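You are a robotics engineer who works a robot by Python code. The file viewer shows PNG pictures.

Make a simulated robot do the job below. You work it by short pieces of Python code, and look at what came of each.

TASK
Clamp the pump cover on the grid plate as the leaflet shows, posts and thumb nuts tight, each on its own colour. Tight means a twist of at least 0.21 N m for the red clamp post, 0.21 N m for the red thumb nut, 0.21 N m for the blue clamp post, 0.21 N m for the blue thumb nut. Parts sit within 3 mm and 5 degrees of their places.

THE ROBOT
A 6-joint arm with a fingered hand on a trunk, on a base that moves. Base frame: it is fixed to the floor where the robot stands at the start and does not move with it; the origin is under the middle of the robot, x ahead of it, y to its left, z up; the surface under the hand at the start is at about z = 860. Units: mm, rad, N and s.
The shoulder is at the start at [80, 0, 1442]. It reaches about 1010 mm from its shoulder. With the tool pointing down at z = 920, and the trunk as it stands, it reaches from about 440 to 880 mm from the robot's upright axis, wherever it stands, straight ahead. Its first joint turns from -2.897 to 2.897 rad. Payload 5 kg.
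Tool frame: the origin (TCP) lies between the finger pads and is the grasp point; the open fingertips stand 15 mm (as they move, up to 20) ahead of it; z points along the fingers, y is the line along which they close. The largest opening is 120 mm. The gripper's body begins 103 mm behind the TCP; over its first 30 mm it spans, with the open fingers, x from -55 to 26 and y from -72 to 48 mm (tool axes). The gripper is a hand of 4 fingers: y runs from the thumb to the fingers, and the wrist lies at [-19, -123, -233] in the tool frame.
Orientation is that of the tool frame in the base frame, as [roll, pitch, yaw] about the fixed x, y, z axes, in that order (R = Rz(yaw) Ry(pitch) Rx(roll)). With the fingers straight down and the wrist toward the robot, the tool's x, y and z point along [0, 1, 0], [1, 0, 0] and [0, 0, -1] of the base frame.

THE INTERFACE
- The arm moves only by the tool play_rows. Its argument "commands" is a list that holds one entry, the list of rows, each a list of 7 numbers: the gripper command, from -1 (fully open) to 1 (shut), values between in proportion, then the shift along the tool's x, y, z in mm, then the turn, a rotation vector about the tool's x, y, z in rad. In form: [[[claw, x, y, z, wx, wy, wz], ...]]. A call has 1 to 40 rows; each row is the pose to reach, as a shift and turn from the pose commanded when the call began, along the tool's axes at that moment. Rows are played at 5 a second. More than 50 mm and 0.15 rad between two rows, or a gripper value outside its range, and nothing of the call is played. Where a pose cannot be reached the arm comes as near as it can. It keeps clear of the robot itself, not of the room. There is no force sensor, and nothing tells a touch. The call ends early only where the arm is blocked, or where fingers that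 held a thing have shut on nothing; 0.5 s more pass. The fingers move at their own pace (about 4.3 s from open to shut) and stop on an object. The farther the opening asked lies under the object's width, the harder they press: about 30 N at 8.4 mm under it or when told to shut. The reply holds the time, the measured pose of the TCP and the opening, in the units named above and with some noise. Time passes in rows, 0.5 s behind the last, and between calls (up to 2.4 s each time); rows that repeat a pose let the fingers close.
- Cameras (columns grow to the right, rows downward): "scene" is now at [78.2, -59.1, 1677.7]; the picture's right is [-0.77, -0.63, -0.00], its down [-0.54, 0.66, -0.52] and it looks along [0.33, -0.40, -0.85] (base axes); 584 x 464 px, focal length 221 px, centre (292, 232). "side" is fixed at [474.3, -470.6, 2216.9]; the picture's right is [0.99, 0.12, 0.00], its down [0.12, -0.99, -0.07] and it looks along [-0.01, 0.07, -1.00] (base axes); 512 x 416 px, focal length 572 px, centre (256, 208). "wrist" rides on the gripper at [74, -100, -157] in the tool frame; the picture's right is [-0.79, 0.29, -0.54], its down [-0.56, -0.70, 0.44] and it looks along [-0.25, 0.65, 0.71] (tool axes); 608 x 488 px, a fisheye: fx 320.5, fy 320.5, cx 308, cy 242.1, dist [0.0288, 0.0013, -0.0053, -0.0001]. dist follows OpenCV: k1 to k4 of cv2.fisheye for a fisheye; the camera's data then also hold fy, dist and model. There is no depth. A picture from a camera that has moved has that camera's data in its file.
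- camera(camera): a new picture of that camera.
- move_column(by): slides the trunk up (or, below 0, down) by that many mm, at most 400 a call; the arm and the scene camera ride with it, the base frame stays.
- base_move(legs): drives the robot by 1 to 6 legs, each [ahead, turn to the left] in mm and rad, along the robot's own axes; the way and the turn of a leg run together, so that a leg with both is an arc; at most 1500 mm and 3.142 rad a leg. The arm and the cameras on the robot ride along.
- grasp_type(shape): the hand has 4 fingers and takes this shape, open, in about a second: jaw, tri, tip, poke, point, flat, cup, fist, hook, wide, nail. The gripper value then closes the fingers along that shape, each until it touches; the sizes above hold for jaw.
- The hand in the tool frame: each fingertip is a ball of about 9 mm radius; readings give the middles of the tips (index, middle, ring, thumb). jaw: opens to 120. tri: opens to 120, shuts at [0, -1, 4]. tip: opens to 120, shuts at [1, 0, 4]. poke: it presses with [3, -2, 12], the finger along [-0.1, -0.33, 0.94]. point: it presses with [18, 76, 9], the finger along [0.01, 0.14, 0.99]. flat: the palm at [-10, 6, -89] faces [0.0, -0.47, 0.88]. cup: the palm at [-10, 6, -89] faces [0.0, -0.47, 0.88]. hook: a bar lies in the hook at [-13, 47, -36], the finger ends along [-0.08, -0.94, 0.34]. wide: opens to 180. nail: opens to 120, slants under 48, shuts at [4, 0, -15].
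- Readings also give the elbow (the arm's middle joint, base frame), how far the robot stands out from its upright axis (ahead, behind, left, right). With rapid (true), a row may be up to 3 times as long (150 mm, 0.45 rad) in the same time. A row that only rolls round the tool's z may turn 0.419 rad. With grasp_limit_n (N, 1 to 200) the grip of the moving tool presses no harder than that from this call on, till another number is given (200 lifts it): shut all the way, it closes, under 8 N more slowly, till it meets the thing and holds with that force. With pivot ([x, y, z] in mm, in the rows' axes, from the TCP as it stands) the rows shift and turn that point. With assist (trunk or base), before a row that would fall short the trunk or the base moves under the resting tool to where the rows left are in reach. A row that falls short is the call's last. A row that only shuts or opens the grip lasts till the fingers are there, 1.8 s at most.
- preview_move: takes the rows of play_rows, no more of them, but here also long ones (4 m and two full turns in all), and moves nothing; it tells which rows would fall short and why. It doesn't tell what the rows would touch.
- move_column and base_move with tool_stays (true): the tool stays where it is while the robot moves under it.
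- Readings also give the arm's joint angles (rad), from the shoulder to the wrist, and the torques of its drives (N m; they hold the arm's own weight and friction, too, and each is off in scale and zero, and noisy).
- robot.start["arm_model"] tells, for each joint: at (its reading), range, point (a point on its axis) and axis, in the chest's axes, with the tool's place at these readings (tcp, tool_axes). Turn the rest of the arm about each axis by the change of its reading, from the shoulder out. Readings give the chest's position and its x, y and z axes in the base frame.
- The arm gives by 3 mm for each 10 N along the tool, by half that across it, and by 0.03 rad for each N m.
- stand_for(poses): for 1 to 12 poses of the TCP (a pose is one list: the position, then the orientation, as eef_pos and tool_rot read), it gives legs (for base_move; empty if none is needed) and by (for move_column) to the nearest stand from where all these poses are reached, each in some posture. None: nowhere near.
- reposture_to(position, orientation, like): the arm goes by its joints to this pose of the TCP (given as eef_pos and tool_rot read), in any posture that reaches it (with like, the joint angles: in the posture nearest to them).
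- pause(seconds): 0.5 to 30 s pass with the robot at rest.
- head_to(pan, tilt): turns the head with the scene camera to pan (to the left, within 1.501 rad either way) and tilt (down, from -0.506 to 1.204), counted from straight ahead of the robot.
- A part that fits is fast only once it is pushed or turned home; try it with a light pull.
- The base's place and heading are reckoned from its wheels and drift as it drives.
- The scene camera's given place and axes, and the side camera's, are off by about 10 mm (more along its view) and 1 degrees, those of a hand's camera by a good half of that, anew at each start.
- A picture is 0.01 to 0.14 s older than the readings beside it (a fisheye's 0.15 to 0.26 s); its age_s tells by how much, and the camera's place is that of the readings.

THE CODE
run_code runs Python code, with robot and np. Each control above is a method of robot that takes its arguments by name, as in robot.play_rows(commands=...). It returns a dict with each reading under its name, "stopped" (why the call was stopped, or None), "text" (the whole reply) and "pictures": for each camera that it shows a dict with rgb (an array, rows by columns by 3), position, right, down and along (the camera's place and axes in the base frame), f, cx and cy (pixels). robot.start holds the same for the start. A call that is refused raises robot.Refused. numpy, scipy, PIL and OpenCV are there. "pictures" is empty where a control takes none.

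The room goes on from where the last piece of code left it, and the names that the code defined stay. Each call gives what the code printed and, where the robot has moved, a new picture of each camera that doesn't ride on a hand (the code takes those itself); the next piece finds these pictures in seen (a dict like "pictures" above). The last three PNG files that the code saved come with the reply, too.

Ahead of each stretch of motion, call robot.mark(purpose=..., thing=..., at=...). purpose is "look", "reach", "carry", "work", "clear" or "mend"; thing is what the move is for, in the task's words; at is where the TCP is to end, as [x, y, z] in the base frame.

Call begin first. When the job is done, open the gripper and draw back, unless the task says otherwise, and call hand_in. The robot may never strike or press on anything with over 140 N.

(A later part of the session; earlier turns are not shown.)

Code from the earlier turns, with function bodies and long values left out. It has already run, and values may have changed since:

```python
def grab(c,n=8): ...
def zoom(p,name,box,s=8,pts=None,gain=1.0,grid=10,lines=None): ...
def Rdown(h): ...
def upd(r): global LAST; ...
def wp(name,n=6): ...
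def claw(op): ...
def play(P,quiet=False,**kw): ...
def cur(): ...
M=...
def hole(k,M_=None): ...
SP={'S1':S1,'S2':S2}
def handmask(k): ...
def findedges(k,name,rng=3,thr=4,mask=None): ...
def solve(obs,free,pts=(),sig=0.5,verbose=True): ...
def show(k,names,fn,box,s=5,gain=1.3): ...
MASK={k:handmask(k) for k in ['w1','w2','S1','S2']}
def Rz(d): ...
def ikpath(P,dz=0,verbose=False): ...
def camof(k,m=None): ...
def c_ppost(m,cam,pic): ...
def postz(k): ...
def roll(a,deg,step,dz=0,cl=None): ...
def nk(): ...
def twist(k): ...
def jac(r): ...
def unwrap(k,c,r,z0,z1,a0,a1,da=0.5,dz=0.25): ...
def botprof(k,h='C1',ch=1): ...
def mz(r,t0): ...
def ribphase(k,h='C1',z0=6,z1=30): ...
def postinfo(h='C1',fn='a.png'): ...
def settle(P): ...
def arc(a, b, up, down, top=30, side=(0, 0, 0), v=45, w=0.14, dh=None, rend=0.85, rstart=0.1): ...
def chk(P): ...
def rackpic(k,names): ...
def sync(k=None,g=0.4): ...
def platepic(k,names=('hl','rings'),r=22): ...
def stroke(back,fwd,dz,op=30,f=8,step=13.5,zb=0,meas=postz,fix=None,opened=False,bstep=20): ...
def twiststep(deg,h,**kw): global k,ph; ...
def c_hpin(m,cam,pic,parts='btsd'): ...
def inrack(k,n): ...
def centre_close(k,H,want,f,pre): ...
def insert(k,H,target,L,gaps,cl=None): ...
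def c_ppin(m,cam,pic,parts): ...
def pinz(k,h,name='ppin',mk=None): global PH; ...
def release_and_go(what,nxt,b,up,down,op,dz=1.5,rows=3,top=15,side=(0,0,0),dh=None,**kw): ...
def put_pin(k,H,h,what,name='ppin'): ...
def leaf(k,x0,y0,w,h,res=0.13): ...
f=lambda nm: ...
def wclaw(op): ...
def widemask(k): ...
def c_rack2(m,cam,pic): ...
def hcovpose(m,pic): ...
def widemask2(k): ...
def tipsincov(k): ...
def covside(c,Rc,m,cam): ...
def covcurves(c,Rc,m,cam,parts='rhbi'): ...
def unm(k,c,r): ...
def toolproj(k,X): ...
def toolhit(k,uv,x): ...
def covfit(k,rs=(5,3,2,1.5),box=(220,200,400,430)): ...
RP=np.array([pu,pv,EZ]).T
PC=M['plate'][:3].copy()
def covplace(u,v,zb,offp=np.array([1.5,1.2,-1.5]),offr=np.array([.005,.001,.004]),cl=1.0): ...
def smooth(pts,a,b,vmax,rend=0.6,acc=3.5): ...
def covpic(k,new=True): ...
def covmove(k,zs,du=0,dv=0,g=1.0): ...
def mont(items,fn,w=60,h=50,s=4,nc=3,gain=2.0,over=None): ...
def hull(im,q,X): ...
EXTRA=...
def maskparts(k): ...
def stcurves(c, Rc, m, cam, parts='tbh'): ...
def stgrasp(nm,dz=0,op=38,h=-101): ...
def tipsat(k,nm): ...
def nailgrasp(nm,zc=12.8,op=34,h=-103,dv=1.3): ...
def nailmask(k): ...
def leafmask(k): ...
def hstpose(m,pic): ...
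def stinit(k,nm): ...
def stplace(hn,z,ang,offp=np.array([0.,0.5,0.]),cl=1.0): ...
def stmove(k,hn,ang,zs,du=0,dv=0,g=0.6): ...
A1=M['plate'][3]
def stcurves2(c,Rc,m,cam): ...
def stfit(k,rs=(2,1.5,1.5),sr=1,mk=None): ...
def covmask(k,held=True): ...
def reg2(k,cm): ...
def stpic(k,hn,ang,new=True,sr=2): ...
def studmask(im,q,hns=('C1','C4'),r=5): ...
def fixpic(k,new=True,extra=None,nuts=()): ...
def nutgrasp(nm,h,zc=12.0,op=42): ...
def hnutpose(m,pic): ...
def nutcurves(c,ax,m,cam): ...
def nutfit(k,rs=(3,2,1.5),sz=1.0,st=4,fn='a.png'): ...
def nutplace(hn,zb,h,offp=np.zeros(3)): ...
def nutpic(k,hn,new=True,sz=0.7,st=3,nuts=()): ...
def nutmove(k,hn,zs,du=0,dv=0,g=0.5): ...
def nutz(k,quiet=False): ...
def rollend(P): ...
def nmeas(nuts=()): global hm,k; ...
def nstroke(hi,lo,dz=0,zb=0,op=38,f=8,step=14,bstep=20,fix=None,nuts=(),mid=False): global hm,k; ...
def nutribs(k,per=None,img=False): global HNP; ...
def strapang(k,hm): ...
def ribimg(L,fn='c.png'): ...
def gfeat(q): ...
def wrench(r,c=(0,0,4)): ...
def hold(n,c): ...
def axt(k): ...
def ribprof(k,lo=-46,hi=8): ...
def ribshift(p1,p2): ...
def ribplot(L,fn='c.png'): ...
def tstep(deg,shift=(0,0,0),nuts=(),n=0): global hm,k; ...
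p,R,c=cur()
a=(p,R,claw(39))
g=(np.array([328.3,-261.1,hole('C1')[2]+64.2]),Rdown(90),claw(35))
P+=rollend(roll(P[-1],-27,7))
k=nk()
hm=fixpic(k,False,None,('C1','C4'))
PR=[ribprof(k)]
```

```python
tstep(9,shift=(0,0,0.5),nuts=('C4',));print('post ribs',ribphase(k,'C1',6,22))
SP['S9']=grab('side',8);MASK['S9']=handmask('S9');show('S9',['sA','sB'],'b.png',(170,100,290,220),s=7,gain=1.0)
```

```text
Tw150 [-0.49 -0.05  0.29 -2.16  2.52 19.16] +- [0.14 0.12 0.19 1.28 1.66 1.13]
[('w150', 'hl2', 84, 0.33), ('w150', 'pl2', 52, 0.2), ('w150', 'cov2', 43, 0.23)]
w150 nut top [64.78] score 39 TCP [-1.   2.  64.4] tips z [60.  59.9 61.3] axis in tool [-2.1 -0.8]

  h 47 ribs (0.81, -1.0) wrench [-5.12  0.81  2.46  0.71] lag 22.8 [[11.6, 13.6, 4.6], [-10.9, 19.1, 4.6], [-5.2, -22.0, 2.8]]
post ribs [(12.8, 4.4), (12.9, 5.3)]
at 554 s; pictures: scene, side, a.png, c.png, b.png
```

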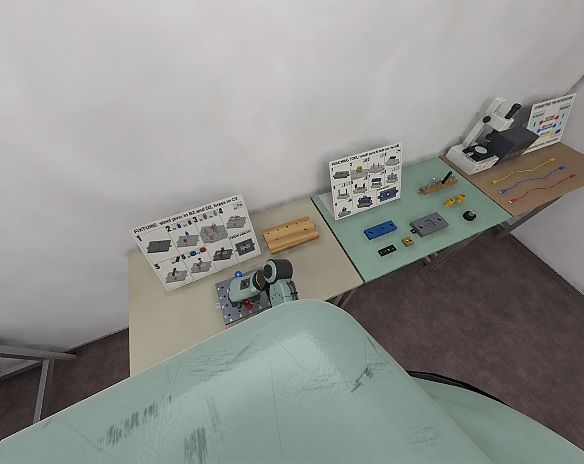

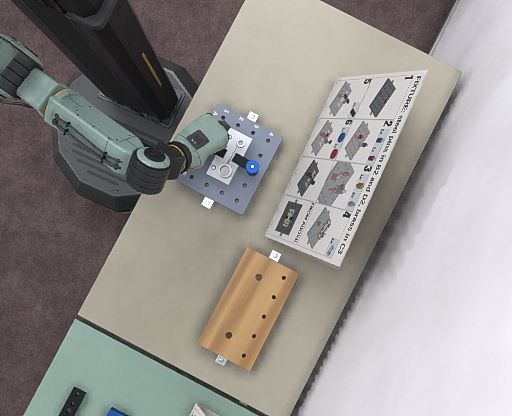

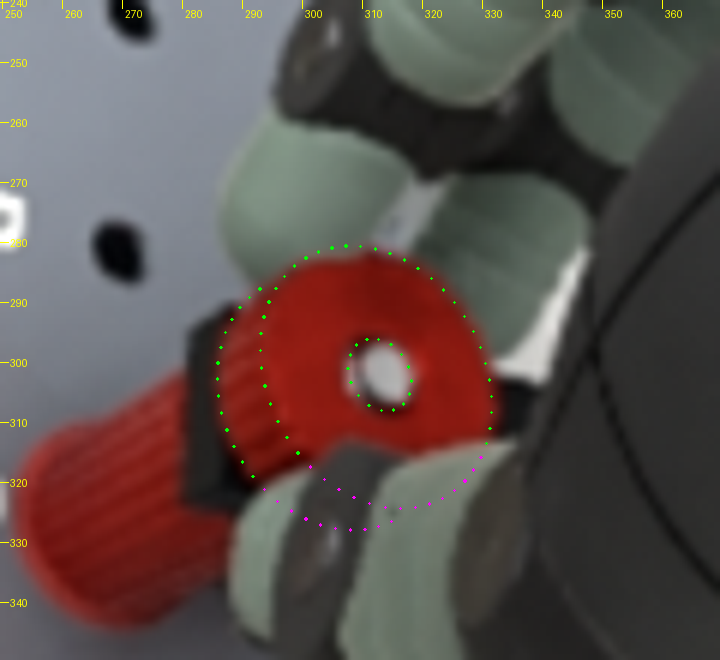

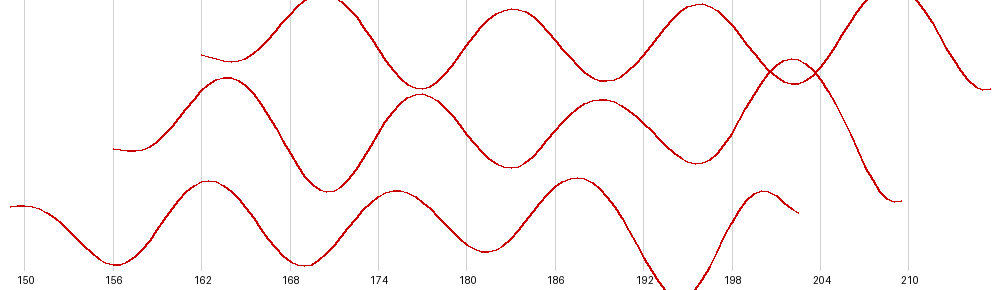

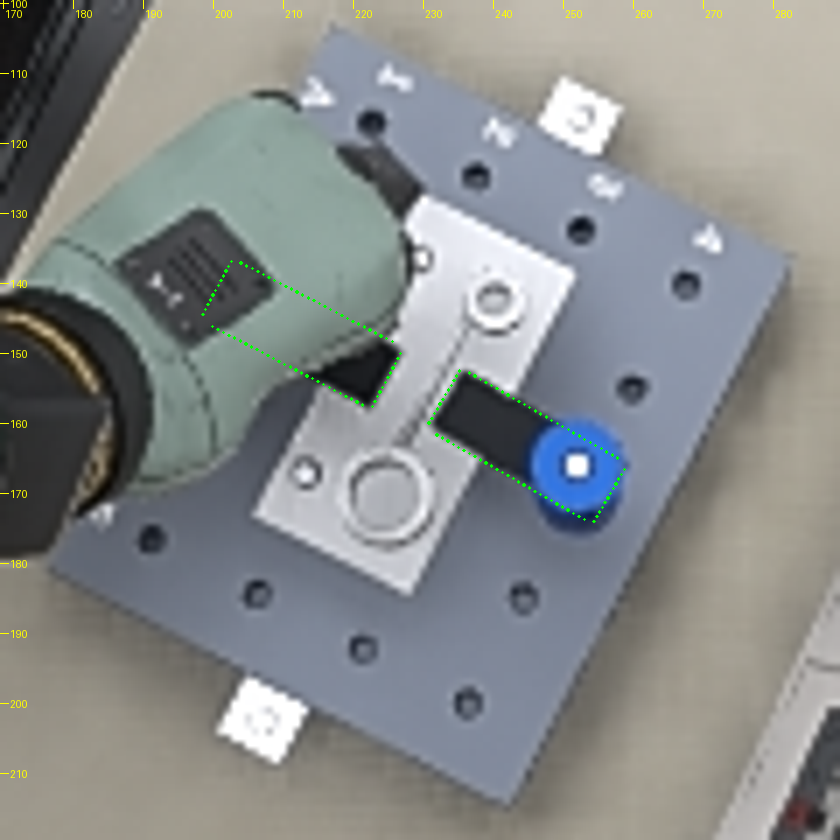

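```python
p,R,c=cur();a=(p+[0,0,1],Rz(2)@R,claw(42));e=(p+[5,-150,125],Rdown(49),-1.0)
P=smooth([a[0]+[0,0,18],a[0]+[0,-10,50]],a,e,24,rend=1.0)
P=[(x[0],x[1],claw(42) if i<2 else -1.0) for i,x in enumerate(P)];chk(P);assert min(ikpath(P))>0.02
robot.mark(purpose='clear',thing='red thumb nut',at=e[0].round(1).tolist())
play([(p,R,claw(42)),a]+P,grasp_limit_n=8)
k=nk();wp(k,10);hm=fixpic(k,False,None,('C1','C4'));strapang(k,hm);print()
zoom(camof(k),'a.png',(60,60,360,330),4,gain=1.3,grid=20)
SP['S10']=grab('side',10);MASK['S10']=handmask('S10');zoom(SP['S10'],'b.png',(160,70,400,280),4,gain=1.0,grid=20)
```

```text
14 rows; leaflet 204.7 ik -0.01
[[328, -261, 948, 49], [328, -261, 958, 49], [328, -263, 974, 49], [328, -271, 994, 49], [328, -281, 1008, 49], [329, -294, 1022, 49], [329, -310, 1035, 49], [330, -329, 1047, 49], [331, -351, 1056, 49], [332, -375, 1063, 49], [333, -395, 1066, 49], [333, -407, 1068, 49], [333, -411, 1068, 49], [333, -411, 1068, 49]]
Traceback (most recent call last):
  File "code181", line 3, in <module>
    P=[(x[0],x[1],claw(42) if i<2 else -1.0) for i,x in enumerate(P)];chk(P);assert min(ikpath(P))>0.02
                                                                                    ^^^^^^^^^^^^^^^^^^^
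AssertionError
at 554 s; pictures: none, as the robot has not moved
```

```python
e=(p+[15,-140,105],Rdown(25),-1.0)
P=smooth([a[0]+[0,0,18],a[0]+[1,-10,48]],a,e,24,rend=1.0)
P=[(x[0],x[1],claw(42) if i<2 else -1.0) for i,x in enumerate(P)];chk(P);assert min(ikpath(P))>0.02
robot.mark(purpose='clear',thing='red thumb nut',at=e[0].round(1).tolist())
play([(p,R,claw(42)),a]+P,grasp_limit_n=8)
k=nk();wp(k,10);hm=fixpic(k,False,None,('C1','C4'));strapang(k,hm);print()
zoom(camof(k),'a.png',(0,60,330,360),3,gain=1.3,grid=20)
SP['S10']=grab('side',10);MASK['S10']=handmask('S10');zoom(SP['S10'],'b.png',(160,70,400,280),4,gain=1.0,grid=20)
```

```text
13 rows; leaflet 191.2 ik 0.23
[[328, -261, 948, 48], [328, -261, 958, 46], [329, -263, 975, 44], [329, -272, 994, 42], [331, -284, 1007, 39], [332, -299, 1019, 37], [334, -317, 1030, 35], [337, -339, 1039, 32], [339, -364, 1045, 30], [341, -384, 1047, 28], [343, -397, 1048, 26], [343, -401, 1048, 25], [343, -401, 1048, 25]]
t 558.5 stop None cmd [ 343.3 -401.1 1047.8] h 25.0 | eef-cmd [-1.1 -0.7 -0.1] [ 3. -5. -1.] | fk-cmd [-0.3  0.2 -0.8] [ 4. -2.  1.]
   gap 118.6 tips [[11.6, 65.9, 4.6], [-10.7, 67.7, 4.4], [-32.7, -7.9, -66.3], [-0.5, -70.7, 2.4]] tq [0.76, 15.01, 0.53, 9.98, 1.18, 0.47, 0.27] q [-1.1, 0.099, 0.0, 1.958, 0.613, -1.754, -0.995] cz 1556.2
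Tw151 [ 0.9  -0.8  -2.09 -2.78  0.81 -1.38] +- [0.25 0.19 0.29 1.18 1.32 0.95]
[('w151', 'hl2', 138, 0.43), ('w151', 'pl2', 75, 0.15), ('w151', 'cov2', 196, 0.22)]
sA 44 [-0.8 -0.1 50.4] angle -1.0 toe u 0.1; sB 52 [-0.4  1.4 50.5] angle -3.1 toe u -3.1;
at 559 s; pictures: scene, side, a.png, b.png
```

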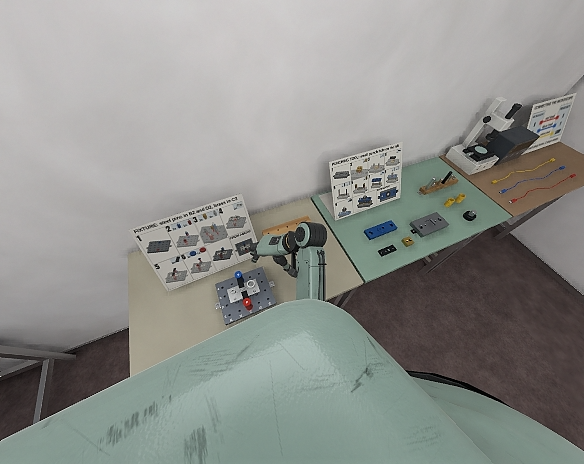

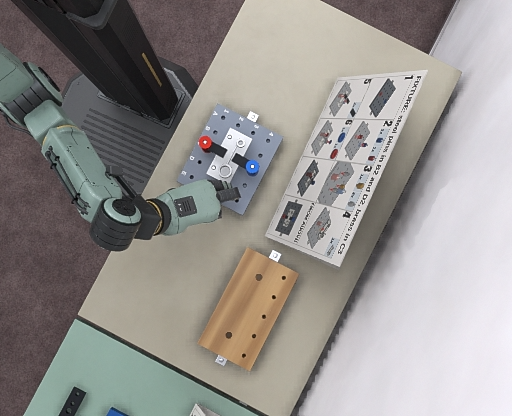

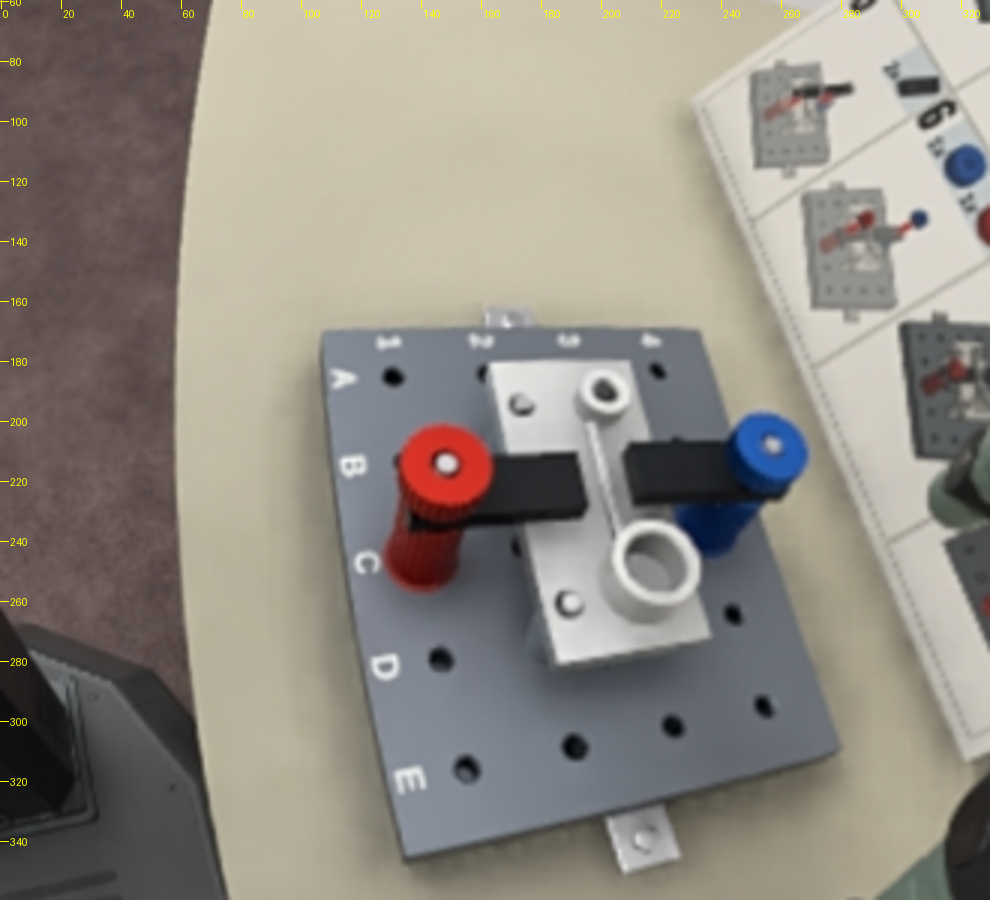

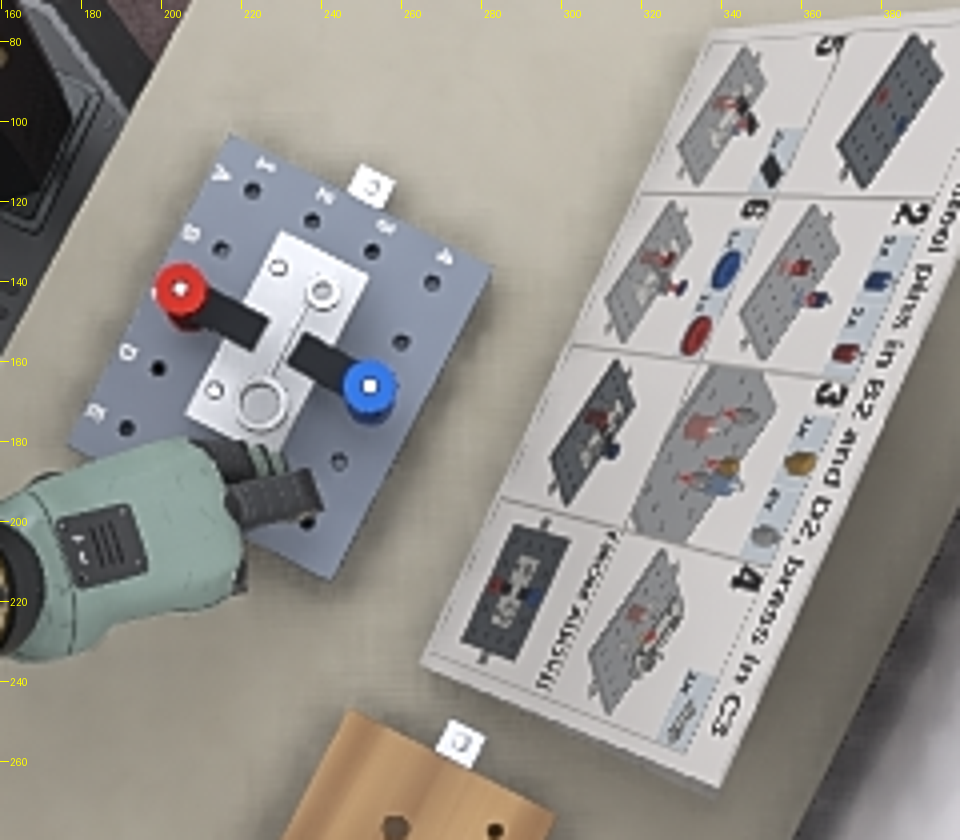

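```python
cm=hm.copy()
for X_ in EXTRA[2:]: hull(cm,camof(k),X_)
for rng in (2,1.5): solve([findedges(k,'hl2',rng),findedges(k,'pl2',rng),findedges(k,'cov2',rng,mask=cm)],['cov','T'+k],verbose=False)
print('cover',((M['cov'][:3]-PC)@RP).round(1),round(M['cov'][3]-A1,1))
for NHN in('C1','C4'):
    M['nz']=np.array([65.])
    for i in range(2): solve([findedges(k,'pnut',1.5,mask=handmask(k),thr=2.5)],['nz'],verbose=False)
    print(NHN,'nut top',M['nz'].round(1))
strapang(k,hm)
```

```text
cover [-0.9 -0.5 35.2] 0.1
C1 nut top [65.4]
C4 nut top [65.3]
sA 44 [-0.9 -0.2 50.4] angle -0.9 toe u -0.1; sB 52 [-0.5  1.3 50.5] angle -3.1 toe u -3.3;
at 559 s; pictures: none, as the robot has not moved
```

Request:
hand_in()

```text
Handed in.
```

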